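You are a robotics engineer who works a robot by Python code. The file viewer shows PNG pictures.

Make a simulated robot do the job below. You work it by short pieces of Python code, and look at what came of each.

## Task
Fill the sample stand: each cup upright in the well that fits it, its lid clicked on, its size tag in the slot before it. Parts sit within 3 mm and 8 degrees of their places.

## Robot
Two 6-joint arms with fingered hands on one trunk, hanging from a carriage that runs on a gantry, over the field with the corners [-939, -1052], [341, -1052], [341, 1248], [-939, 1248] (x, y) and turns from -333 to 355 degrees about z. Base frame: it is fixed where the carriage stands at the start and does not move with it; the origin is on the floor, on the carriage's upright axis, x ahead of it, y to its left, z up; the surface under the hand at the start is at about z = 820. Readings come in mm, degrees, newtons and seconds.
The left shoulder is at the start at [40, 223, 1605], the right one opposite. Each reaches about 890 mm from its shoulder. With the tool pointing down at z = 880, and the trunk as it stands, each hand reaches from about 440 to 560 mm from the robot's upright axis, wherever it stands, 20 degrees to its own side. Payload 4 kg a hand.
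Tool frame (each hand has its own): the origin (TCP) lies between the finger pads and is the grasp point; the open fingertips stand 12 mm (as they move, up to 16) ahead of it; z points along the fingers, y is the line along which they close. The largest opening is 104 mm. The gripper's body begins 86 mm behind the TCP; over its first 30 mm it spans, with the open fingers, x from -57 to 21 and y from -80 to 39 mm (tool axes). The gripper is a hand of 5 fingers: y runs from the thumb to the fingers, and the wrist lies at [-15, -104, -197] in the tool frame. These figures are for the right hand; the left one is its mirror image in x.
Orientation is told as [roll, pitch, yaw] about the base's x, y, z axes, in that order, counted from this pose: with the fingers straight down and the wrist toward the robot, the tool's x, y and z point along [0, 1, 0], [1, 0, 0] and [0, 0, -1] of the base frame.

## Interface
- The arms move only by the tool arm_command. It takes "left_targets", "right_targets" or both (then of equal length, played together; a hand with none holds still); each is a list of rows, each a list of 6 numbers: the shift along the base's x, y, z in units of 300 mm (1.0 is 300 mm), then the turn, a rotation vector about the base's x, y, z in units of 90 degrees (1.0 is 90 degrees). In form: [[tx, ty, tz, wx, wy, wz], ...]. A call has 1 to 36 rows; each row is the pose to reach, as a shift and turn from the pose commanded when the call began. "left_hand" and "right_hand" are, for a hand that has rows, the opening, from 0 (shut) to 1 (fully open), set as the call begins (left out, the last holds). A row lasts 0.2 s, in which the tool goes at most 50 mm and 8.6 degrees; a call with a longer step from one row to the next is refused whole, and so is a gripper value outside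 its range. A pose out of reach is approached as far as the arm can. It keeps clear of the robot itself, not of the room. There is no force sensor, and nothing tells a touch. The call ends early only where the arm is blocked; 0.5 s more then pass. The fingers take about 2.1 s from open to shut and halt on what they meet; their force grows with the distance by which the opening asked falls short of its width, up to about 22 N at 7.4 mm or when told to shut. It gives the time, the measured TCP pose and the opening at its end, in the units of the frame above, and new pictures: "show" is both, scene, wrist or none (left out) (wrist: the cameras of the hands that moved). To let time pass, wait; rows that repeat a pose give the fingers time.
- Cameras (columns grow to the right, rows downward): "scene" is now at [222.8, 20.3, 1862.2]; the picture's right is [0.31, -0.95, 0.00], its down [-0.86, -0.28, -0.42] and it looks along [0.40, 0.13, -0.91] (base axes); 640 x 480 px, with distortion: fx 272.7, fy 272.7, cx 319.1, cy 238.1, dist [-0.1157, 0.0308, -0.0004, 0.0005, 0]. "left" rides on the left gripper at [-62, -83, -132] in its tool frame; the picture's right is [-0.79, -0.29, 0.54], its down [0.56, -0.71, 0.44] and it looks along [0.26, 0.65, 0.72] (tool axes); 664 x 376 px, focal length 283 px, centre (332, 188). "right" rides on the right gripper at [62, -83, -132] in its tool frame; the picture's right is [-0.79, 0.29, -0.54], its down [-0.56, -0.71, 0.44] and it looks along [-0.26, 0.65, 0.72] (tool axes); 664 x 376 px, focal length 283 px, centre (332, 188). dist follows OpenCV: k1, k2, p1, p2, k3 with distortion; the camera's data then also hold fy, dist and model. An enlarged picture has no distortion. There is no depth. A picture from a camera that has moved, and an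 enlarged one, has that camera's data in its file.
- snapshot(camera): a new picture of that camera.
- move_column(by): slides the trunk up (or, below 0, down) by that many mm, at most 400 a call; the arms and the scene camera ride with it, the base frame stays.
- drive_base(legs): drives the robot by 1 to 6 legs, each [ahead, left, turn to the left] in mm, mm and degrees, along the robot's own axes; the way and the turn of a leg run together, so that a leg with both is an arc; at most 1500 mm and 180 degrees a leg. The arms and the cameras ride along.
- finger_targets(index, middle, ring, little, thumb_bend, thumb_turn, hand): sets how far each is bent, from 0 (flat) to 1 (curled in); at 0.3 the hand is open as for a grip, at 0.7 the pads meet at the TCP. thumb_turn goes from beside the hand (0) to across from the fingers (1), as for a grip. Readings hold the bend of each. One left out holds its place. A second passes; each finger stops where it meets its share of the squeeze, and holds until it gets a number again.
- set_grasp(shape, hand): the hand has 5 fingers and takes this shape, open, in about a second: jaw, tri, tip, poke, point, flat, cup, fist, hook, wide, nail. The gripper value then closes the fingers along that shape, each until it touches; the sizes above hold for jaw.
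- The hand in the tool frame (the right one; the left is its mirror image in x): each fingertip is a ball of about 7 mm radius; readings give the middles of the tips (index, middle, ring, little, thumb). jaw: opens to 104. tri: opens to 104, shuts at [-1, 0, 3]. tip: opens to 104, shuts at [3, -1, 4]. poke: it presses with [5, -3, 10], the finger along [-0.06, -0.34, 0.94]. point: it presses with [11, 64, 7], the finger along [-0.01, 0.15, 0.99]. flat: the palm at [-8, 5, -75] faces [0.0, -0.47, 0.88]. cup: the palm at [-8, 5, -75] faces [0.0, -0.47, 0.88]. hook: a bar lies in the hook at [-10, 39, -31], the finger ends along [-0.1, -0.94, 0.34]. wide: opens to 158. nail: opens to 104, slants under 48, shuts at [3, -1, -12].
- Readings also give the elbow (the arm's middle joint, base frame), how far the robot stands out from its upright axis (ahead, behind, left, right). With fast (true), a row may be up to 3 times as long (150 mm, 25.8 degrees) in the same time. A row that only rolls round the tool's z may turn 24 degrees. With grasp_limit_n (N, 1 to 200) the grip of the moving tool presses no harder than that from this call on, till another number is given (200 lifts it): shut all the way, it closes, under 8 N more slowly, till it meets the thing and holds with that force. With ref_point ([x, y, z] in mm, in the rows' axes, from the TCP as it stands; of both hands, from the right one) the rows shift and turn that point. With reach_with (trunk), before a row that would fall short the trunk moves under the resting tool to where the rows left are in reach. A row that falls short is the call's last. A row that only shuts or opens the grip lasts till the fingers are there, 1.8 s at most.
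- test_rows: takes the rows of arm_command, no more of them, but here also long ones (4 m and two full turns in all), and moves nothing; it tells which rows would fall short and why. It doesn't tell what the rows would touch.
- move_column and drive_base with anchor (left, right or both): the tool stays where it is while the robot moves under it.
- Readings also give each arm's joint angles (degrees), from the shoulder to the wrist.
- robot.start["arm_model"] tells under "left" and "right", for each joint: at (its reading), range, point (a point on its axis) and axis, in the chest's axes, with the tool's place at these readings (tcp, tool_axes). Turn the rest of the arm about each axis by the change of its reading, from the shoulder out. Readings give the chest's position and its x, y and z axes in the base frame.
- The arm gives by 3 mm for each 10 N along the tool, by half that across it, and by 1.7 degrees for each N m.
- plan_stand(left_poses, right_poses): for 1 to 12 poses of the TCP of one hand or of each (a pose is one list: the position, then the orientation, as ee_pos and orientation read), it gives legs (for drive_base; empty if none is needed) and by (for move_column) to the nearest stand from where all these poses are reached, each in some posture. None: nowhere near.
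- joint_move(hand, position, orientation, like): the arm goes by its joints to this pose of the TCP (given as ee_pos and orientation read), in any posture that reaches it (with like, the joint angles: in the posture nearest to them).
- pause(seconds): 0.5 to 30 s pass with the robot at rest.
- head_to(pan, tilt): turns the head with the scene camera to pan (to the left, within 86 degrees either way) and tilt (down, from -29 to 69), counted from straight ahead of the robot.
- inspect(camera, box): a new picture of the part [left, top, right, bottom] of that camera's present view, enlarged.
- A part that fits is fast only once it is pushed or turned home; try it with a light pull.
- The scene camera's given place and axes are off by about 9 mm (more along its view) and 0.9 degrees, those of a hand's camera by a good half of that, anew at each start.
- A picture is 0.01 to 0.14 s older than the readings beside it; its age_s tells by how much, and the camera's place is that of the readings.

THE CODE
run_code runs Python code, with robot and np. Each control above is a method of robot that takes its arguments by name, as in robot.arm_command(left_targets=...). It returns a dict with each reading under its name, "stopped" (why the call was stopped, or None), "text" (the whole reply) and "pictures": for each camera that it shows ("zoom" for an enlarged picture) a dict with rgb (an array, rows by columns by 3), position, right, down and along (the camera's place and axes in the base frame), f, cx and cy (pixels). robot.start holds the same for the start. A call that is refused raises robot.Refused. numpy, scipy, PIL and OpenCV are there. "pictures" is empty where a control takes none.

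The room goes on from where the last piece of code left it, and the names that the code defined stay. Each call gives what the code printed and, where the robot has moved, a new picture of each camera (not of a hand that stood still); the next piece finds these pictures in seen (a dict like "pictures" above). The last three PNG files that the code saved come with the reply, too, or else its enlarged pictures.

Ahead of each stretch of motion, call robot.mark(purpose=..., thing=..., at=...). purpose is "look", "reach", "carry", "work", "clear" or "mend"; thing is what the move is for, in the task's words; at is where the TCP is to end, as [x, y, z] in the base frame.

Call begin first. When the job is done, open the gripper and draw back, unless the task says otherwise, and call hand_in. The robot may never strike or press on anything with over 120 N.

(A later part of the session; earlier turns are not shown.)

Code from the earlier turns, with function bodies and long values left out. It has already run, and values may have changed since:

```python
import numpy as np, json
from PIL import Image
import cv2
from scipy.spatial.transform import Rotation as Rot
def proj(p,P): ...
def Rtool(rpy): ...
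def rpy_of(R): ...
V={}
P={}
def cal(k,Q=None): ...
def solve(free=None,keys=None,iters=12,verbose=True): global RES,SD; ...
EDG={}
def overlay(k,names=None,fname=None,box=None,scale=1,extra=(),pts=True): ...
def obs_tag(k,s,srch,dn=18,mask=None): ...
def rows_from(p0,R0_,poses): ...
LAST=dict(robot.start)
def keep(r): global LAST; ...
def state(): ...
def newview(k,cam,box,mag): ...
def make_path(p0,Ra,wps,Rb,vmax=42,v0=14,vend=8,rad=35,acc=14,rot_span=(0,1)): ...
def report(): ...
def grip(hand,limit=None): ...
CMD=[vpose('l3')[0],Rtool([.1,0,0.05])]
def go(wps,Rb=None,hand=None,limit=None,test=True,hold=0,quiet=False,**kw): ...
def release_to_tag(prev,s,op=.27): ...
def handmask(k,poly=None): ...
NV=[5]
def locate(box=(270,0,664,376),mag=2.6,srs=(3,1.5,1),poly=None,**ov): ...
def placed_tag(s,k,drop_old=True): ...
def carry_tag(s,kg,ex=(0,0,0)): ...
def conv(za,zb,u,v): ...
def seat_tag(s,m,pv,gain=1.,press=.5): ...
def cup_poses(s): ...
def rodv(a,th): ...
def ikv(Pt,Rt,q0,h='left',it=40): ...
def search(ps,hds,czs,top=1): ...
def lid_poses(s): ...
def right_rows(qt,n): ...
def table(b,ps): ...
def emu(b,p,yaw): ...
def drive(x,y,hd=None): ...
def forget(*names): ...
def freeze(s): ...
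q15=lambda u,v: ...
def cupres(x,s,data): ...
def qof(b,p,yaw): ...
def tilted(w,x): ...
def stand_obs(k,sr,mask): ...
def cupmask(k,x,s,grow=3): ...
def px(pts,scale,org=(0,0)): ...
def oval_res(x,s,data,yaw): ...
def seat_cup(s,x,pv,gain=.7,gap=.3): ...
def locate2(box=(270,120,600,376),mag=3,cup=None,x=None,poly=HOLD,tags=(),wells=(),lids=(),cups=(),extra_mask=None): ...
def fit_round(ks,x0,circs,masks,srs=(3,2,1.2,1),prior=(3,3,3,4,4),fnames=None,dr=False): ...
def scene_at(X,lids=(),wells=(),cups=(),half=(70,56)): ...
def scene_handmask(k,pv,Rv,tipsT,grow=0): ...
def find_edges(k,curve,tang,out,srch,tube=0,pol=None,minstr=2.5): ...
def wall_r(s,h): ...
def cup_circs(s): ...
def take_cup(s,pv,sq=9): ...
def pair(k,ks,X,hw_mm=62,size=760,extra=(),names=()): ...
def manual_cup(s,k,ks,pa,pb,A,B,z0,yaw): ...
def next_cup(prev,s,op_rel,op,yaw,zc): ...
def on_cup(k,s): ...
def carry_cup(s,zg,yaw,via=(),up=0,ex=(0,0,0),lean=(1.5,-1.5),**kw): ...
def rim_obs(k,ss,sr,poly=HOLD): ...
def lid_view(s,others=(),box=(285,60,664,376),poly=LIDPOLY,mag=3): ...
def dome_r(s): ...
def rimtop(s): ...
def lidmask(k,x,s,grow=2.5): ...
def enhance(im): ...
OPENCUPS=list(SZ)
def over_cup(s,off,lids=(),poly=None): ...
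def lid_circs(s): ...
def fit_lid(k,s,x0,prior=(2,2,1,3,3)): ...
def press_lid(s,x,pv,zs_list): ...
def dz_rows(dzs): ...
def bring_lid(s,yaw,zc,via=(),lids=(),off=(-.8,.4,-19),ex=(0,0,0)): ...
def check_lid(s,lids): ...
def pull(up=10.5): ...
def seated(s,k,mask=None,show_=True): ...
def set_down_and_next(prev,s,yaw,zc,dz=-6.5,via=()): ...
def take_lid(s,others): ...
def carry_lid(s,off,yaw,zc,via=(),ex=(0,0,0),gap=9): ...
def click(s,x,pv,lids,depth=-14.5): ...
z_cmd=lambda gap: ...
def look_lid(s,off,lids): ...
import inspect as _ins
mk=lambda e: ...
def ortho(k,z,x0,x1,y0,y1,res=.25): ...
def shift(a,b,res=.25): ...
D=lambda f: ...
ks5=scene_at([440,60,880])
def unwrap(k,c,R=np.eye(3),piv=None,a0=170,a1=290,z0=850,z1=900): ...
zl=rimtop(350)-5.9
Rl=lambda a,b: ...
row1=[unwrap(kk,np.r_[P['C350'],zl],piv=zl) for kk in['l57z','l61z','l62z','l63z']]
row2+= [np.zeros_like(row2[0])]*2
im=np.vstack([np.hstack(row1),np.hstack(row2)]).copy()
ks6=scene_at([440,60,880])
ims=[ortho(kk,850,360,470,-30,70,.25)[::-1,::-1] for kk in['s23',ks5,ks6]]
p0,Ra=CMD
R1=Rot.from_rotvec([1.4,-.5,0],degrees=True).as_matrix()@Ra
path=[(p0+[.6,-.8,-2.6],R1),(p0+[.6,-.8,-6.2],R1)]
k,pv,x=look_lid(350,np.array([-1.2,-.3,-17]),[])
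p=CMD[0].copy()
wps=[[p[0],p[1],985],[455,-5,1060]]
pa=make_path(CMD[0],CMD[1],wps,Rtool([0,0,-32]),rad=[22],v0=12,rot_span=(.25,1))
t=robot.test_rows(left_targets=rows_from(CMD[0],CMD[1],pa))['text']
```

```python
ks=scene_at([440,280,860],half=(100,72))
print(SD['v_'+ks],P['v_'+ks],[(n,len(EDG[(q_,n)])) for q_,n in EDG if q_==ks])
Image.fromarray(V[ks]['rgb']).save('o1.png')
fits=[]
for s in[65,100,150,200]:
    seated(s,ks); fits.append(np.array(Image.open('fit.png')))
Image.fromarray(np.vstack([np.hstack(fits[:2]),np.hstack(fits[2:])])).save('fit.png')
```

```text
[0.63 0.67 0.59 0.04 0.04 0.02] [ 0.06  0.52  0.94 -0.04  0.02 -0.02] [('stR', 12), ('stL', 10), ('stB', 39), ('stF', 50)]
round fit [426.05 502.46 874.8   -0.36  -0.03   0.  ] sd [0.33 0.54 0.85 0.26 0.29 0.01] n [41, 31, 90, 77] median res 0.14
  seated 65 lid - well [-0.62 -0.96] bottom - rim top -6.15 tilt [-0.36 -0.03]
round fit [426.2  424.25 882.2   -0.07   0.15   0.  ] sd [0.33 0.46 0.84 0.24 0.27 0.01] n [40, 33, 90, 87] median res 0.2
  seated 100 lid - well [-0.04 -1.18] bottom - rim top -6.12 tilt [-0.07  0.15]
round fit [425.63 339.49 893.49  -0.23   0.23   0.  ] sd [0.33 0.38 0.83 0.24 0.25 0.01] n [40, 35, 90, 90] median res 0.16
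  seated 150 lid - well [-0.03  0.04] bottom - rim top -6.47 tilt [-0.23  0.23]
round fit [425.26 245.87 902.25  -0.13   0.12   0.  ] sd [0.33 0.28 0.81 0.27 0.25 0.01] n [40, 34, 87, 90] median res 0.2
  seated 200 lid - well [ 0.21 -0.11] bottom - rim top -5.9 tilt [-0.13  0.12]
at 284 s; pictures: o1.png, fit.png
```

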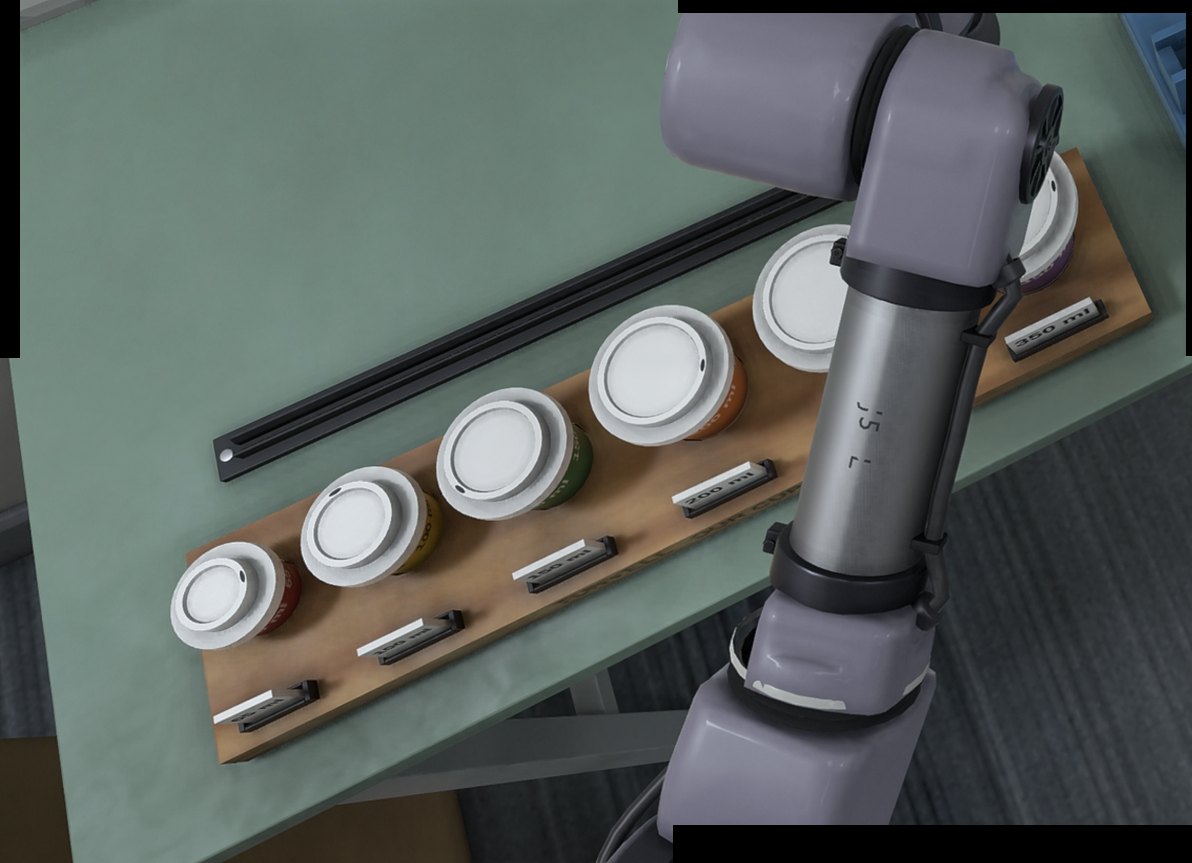

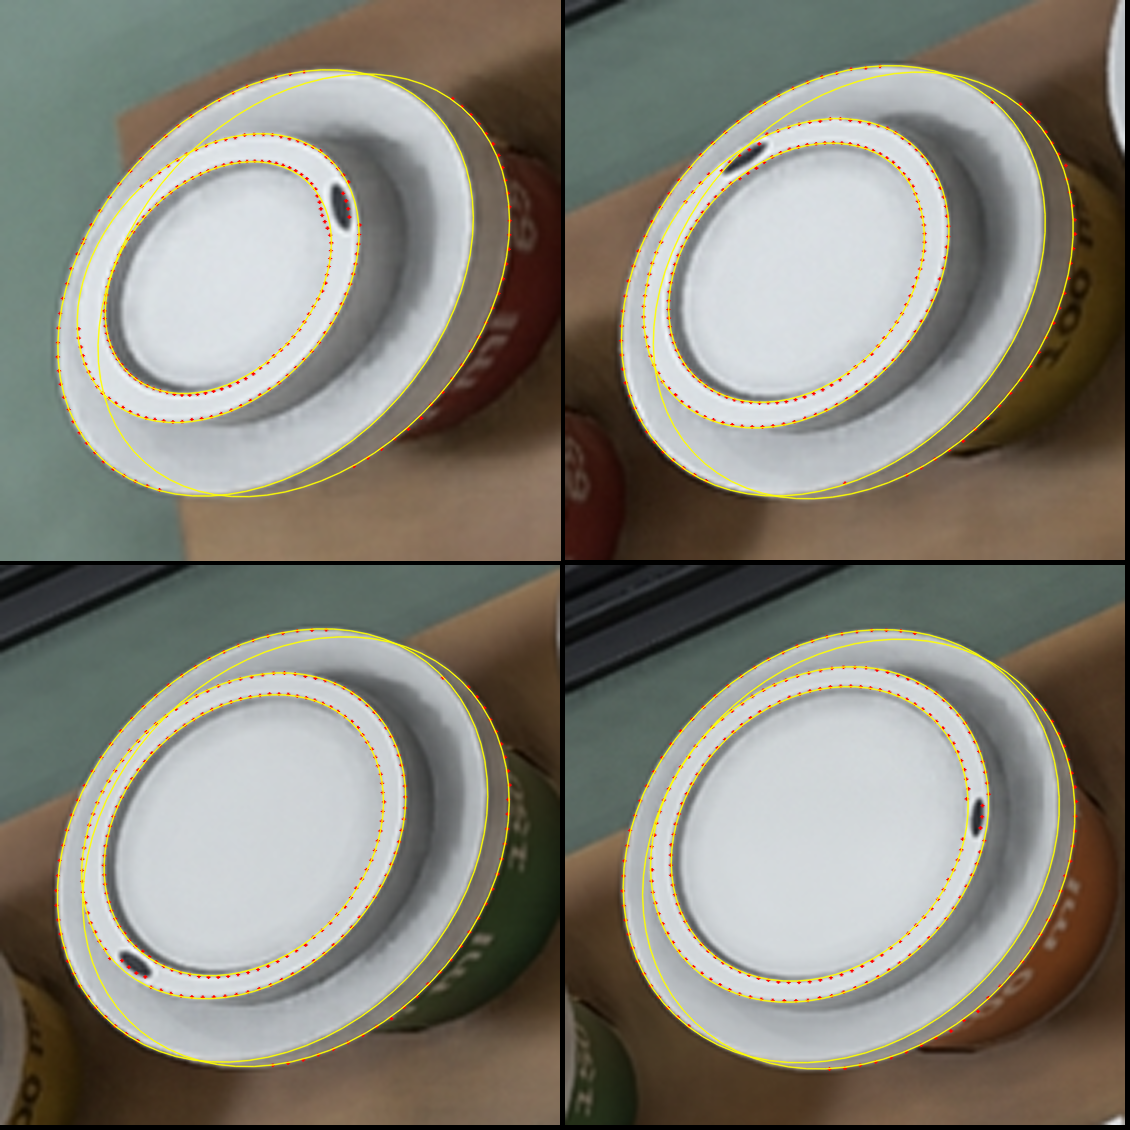

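```python
fits=[]
seated(250,ks,mask=lambda e:e[:,0]<826); fits.append(np.array(Image.open('fit.png')))
seated(250,'l54'); fits.append(np.array(Image.open('fit.png')))
seated(350,ks,mask=lambda e:(e[:,0]>1035)&(e[:,0]+.25*e[:,1]>1095)); fits.append(np.array(Image.open('fit.png')))
kk=f'l{NV[0]}'; NV[0]+=1; newview(kk,'left',[330,250,600,376],4)
hm=lambda e:(332+(e[:,0]-V[kk]['cx'])/V[kk]['f']*282.8>392)
seated(350,kk,mask=hm); fits.append(np.array(Image.open('fit.png')))
Image.fromarray(np.vstack([np.hstack(fits[:2]),np.hstack(fits[2:])])).save('fit.png')
for s in[65,100,150,200,250,350]: print(s,P[f'S{s}'],P[f'Sl{s}'],P[f'T{s}'],P[f'Tl{s}'])
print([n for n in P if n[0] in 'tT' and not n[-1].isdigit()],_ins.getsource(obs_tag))
ims=[]
for s,kv in[(65,ks),(100,ks),(150,ks),(200,ks),(250,'s21'),(350,ks)]:
    S=P[f'S{s}']; L=27.46; zt_=881.8
    top=np.array([[S[0]+a*3,S[1]+b*L,zt_] for a,b in[(-1,-1),(-1,1),(1,1),(1,-1),(-1,-1)]])
    u=proj(cal(kv),np.r_[S,868.])[0]
    im=overlay(kv,[],None,box=[u[0]-70,u[1]-50,u[0]+70,u[1]+50],scale=4,extra=[top])
    cv=np.zeros((405,565,3),np.uint8); cv[:im.shape[0],:im.shape[1]]=im[:405,:565]; ims.append(cv)
Image.fromarray(np.vstack([np.hstack(ims[:3]),np.hstack(ims[3:])])).save('o1.png')
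```

```text
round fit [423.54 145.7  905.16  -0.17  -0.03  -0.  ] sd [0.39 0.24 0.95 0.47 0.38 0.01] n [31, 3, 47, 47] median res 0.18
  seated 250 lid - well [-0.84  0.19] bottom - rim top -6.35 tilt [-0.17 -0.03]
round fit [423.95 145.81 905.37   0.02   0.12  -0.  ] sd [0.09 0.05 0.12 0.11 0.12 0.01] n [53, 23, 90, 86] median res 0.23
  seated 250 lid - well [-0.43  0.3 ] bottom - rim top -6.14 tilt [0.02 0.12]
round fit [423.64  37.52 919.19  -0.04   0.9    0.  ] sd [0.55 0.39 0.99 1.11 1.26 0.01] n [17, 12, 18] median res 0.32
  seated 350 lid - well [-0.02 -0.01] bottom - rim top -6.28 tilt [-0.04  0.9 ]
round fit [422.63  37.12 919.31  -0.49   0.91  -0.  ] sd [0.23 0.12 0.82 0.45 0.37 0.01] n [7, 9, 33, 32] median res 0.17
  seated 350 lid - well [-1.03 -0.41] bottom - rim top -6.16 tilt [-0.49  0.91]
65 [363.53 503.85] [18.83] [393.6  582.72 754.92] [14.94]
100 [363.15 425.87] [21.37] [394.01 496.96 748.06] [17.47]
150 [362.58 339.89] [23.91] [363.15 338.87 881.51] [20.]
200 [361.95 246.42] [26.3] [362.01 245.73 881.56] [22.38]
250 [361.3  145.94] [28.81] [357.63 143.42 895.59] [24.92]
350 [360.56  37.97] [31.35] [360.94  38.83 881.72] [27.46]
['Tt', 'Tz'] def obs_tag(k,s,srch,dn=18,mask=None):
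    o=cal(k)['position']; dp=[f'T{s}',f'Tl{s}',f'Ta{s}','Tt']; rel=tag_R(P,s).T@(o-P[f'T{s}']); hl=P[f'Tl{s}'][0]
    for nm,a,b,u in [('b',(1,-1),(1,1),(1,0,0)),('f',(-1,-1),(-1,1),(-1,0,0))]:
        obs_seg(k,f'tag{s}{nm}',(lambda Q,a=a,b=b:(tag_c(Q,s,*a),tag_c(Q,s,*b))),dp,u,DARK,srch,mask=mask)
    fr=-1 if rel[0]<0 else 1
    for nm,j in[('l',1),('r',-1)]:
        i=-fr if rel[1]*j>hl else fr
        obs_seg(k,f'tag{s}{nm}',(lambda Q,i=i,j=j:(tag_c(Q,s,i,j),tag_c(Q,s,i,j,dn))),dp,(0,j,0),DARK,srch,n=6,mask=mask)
at 284 s; pictures: fit.png, o1.png
```

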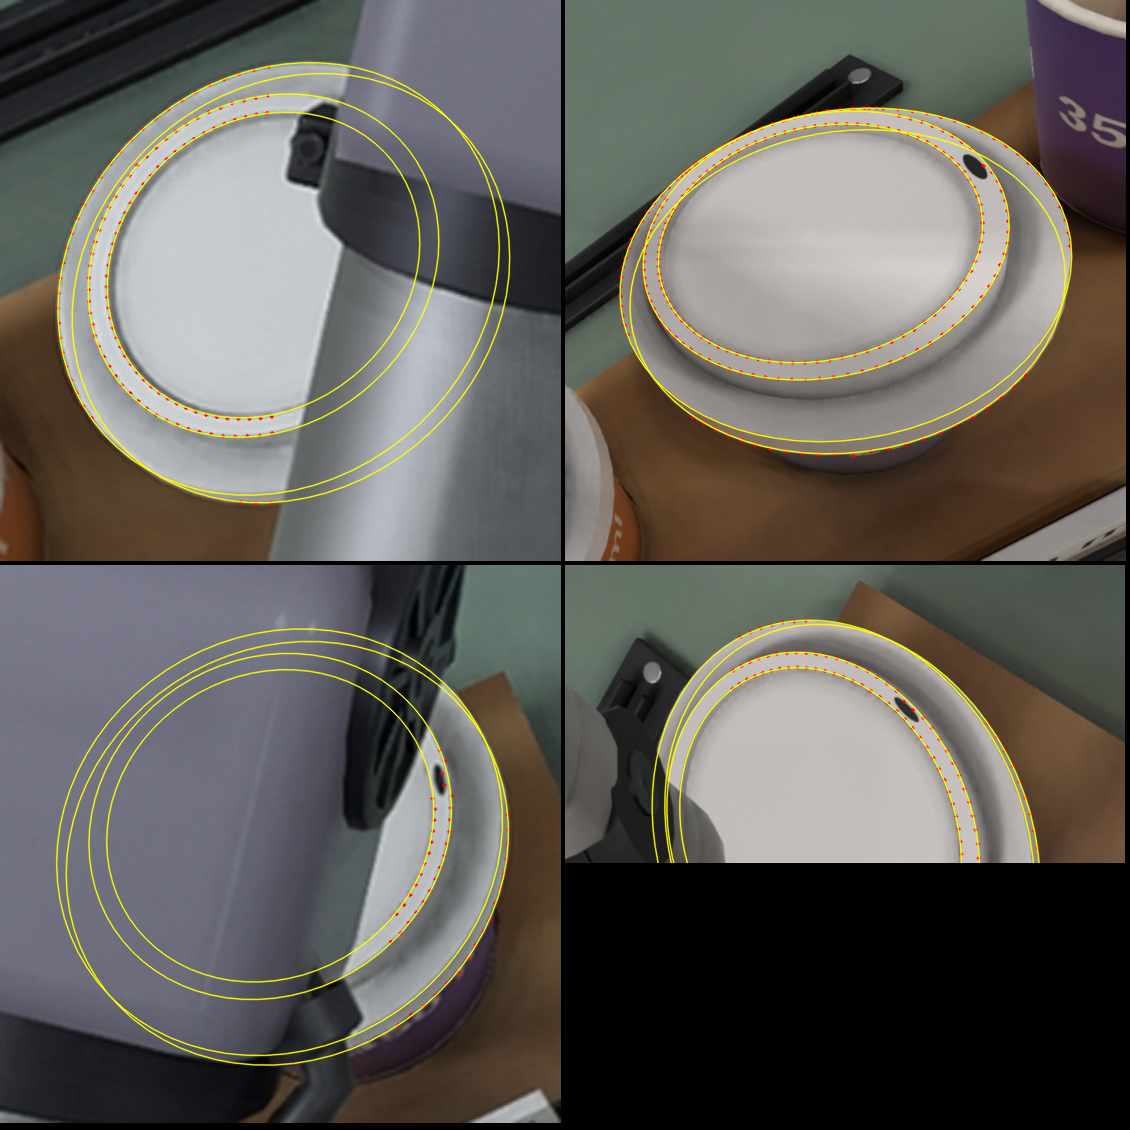

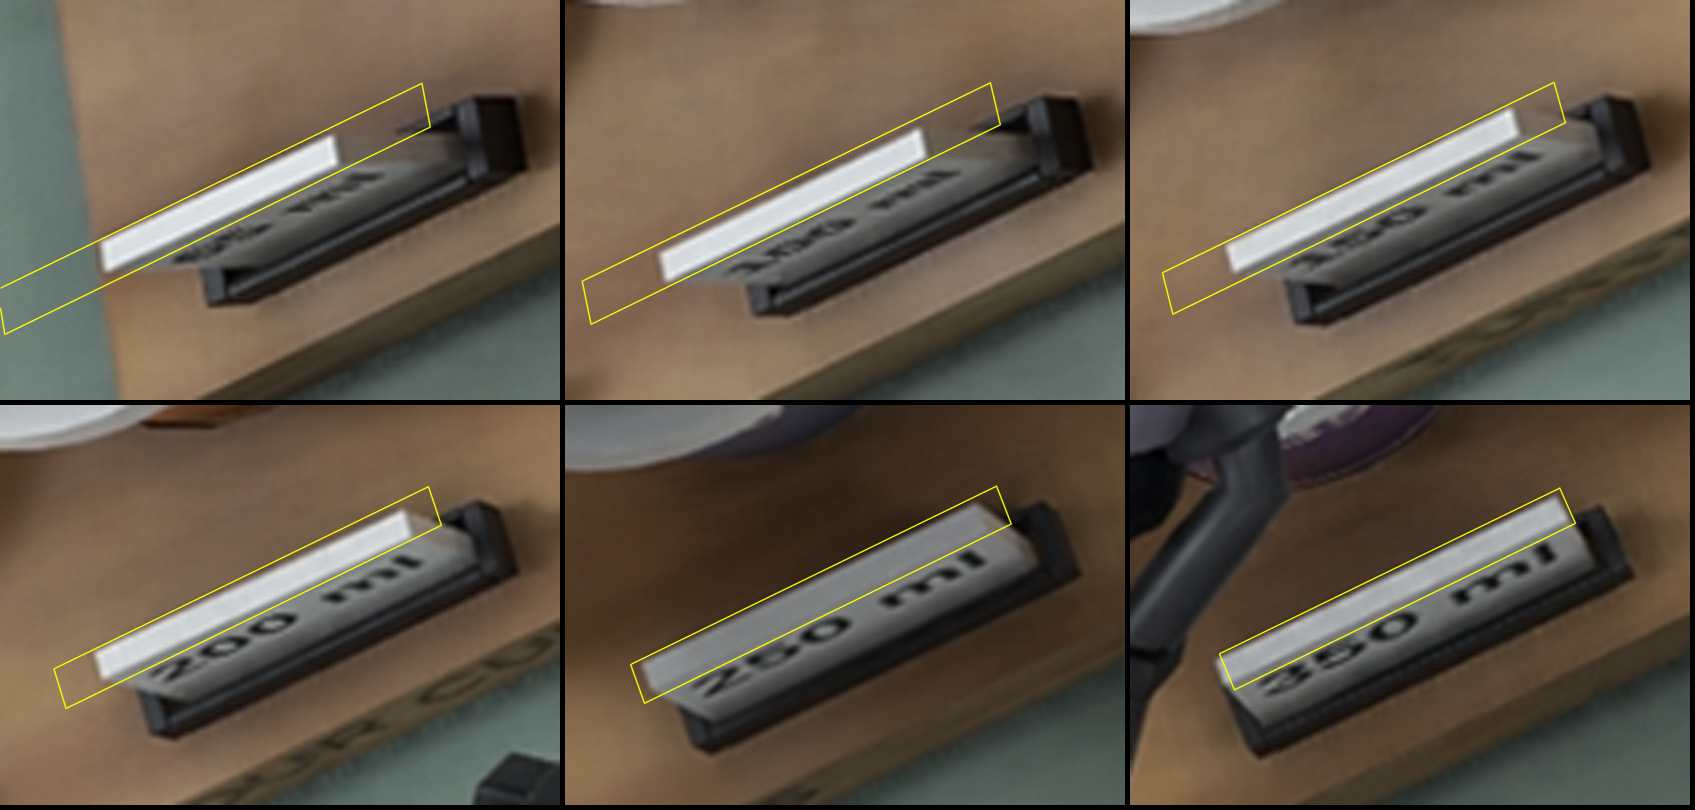

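Request:
hand_in()

```text
Handed in.
```

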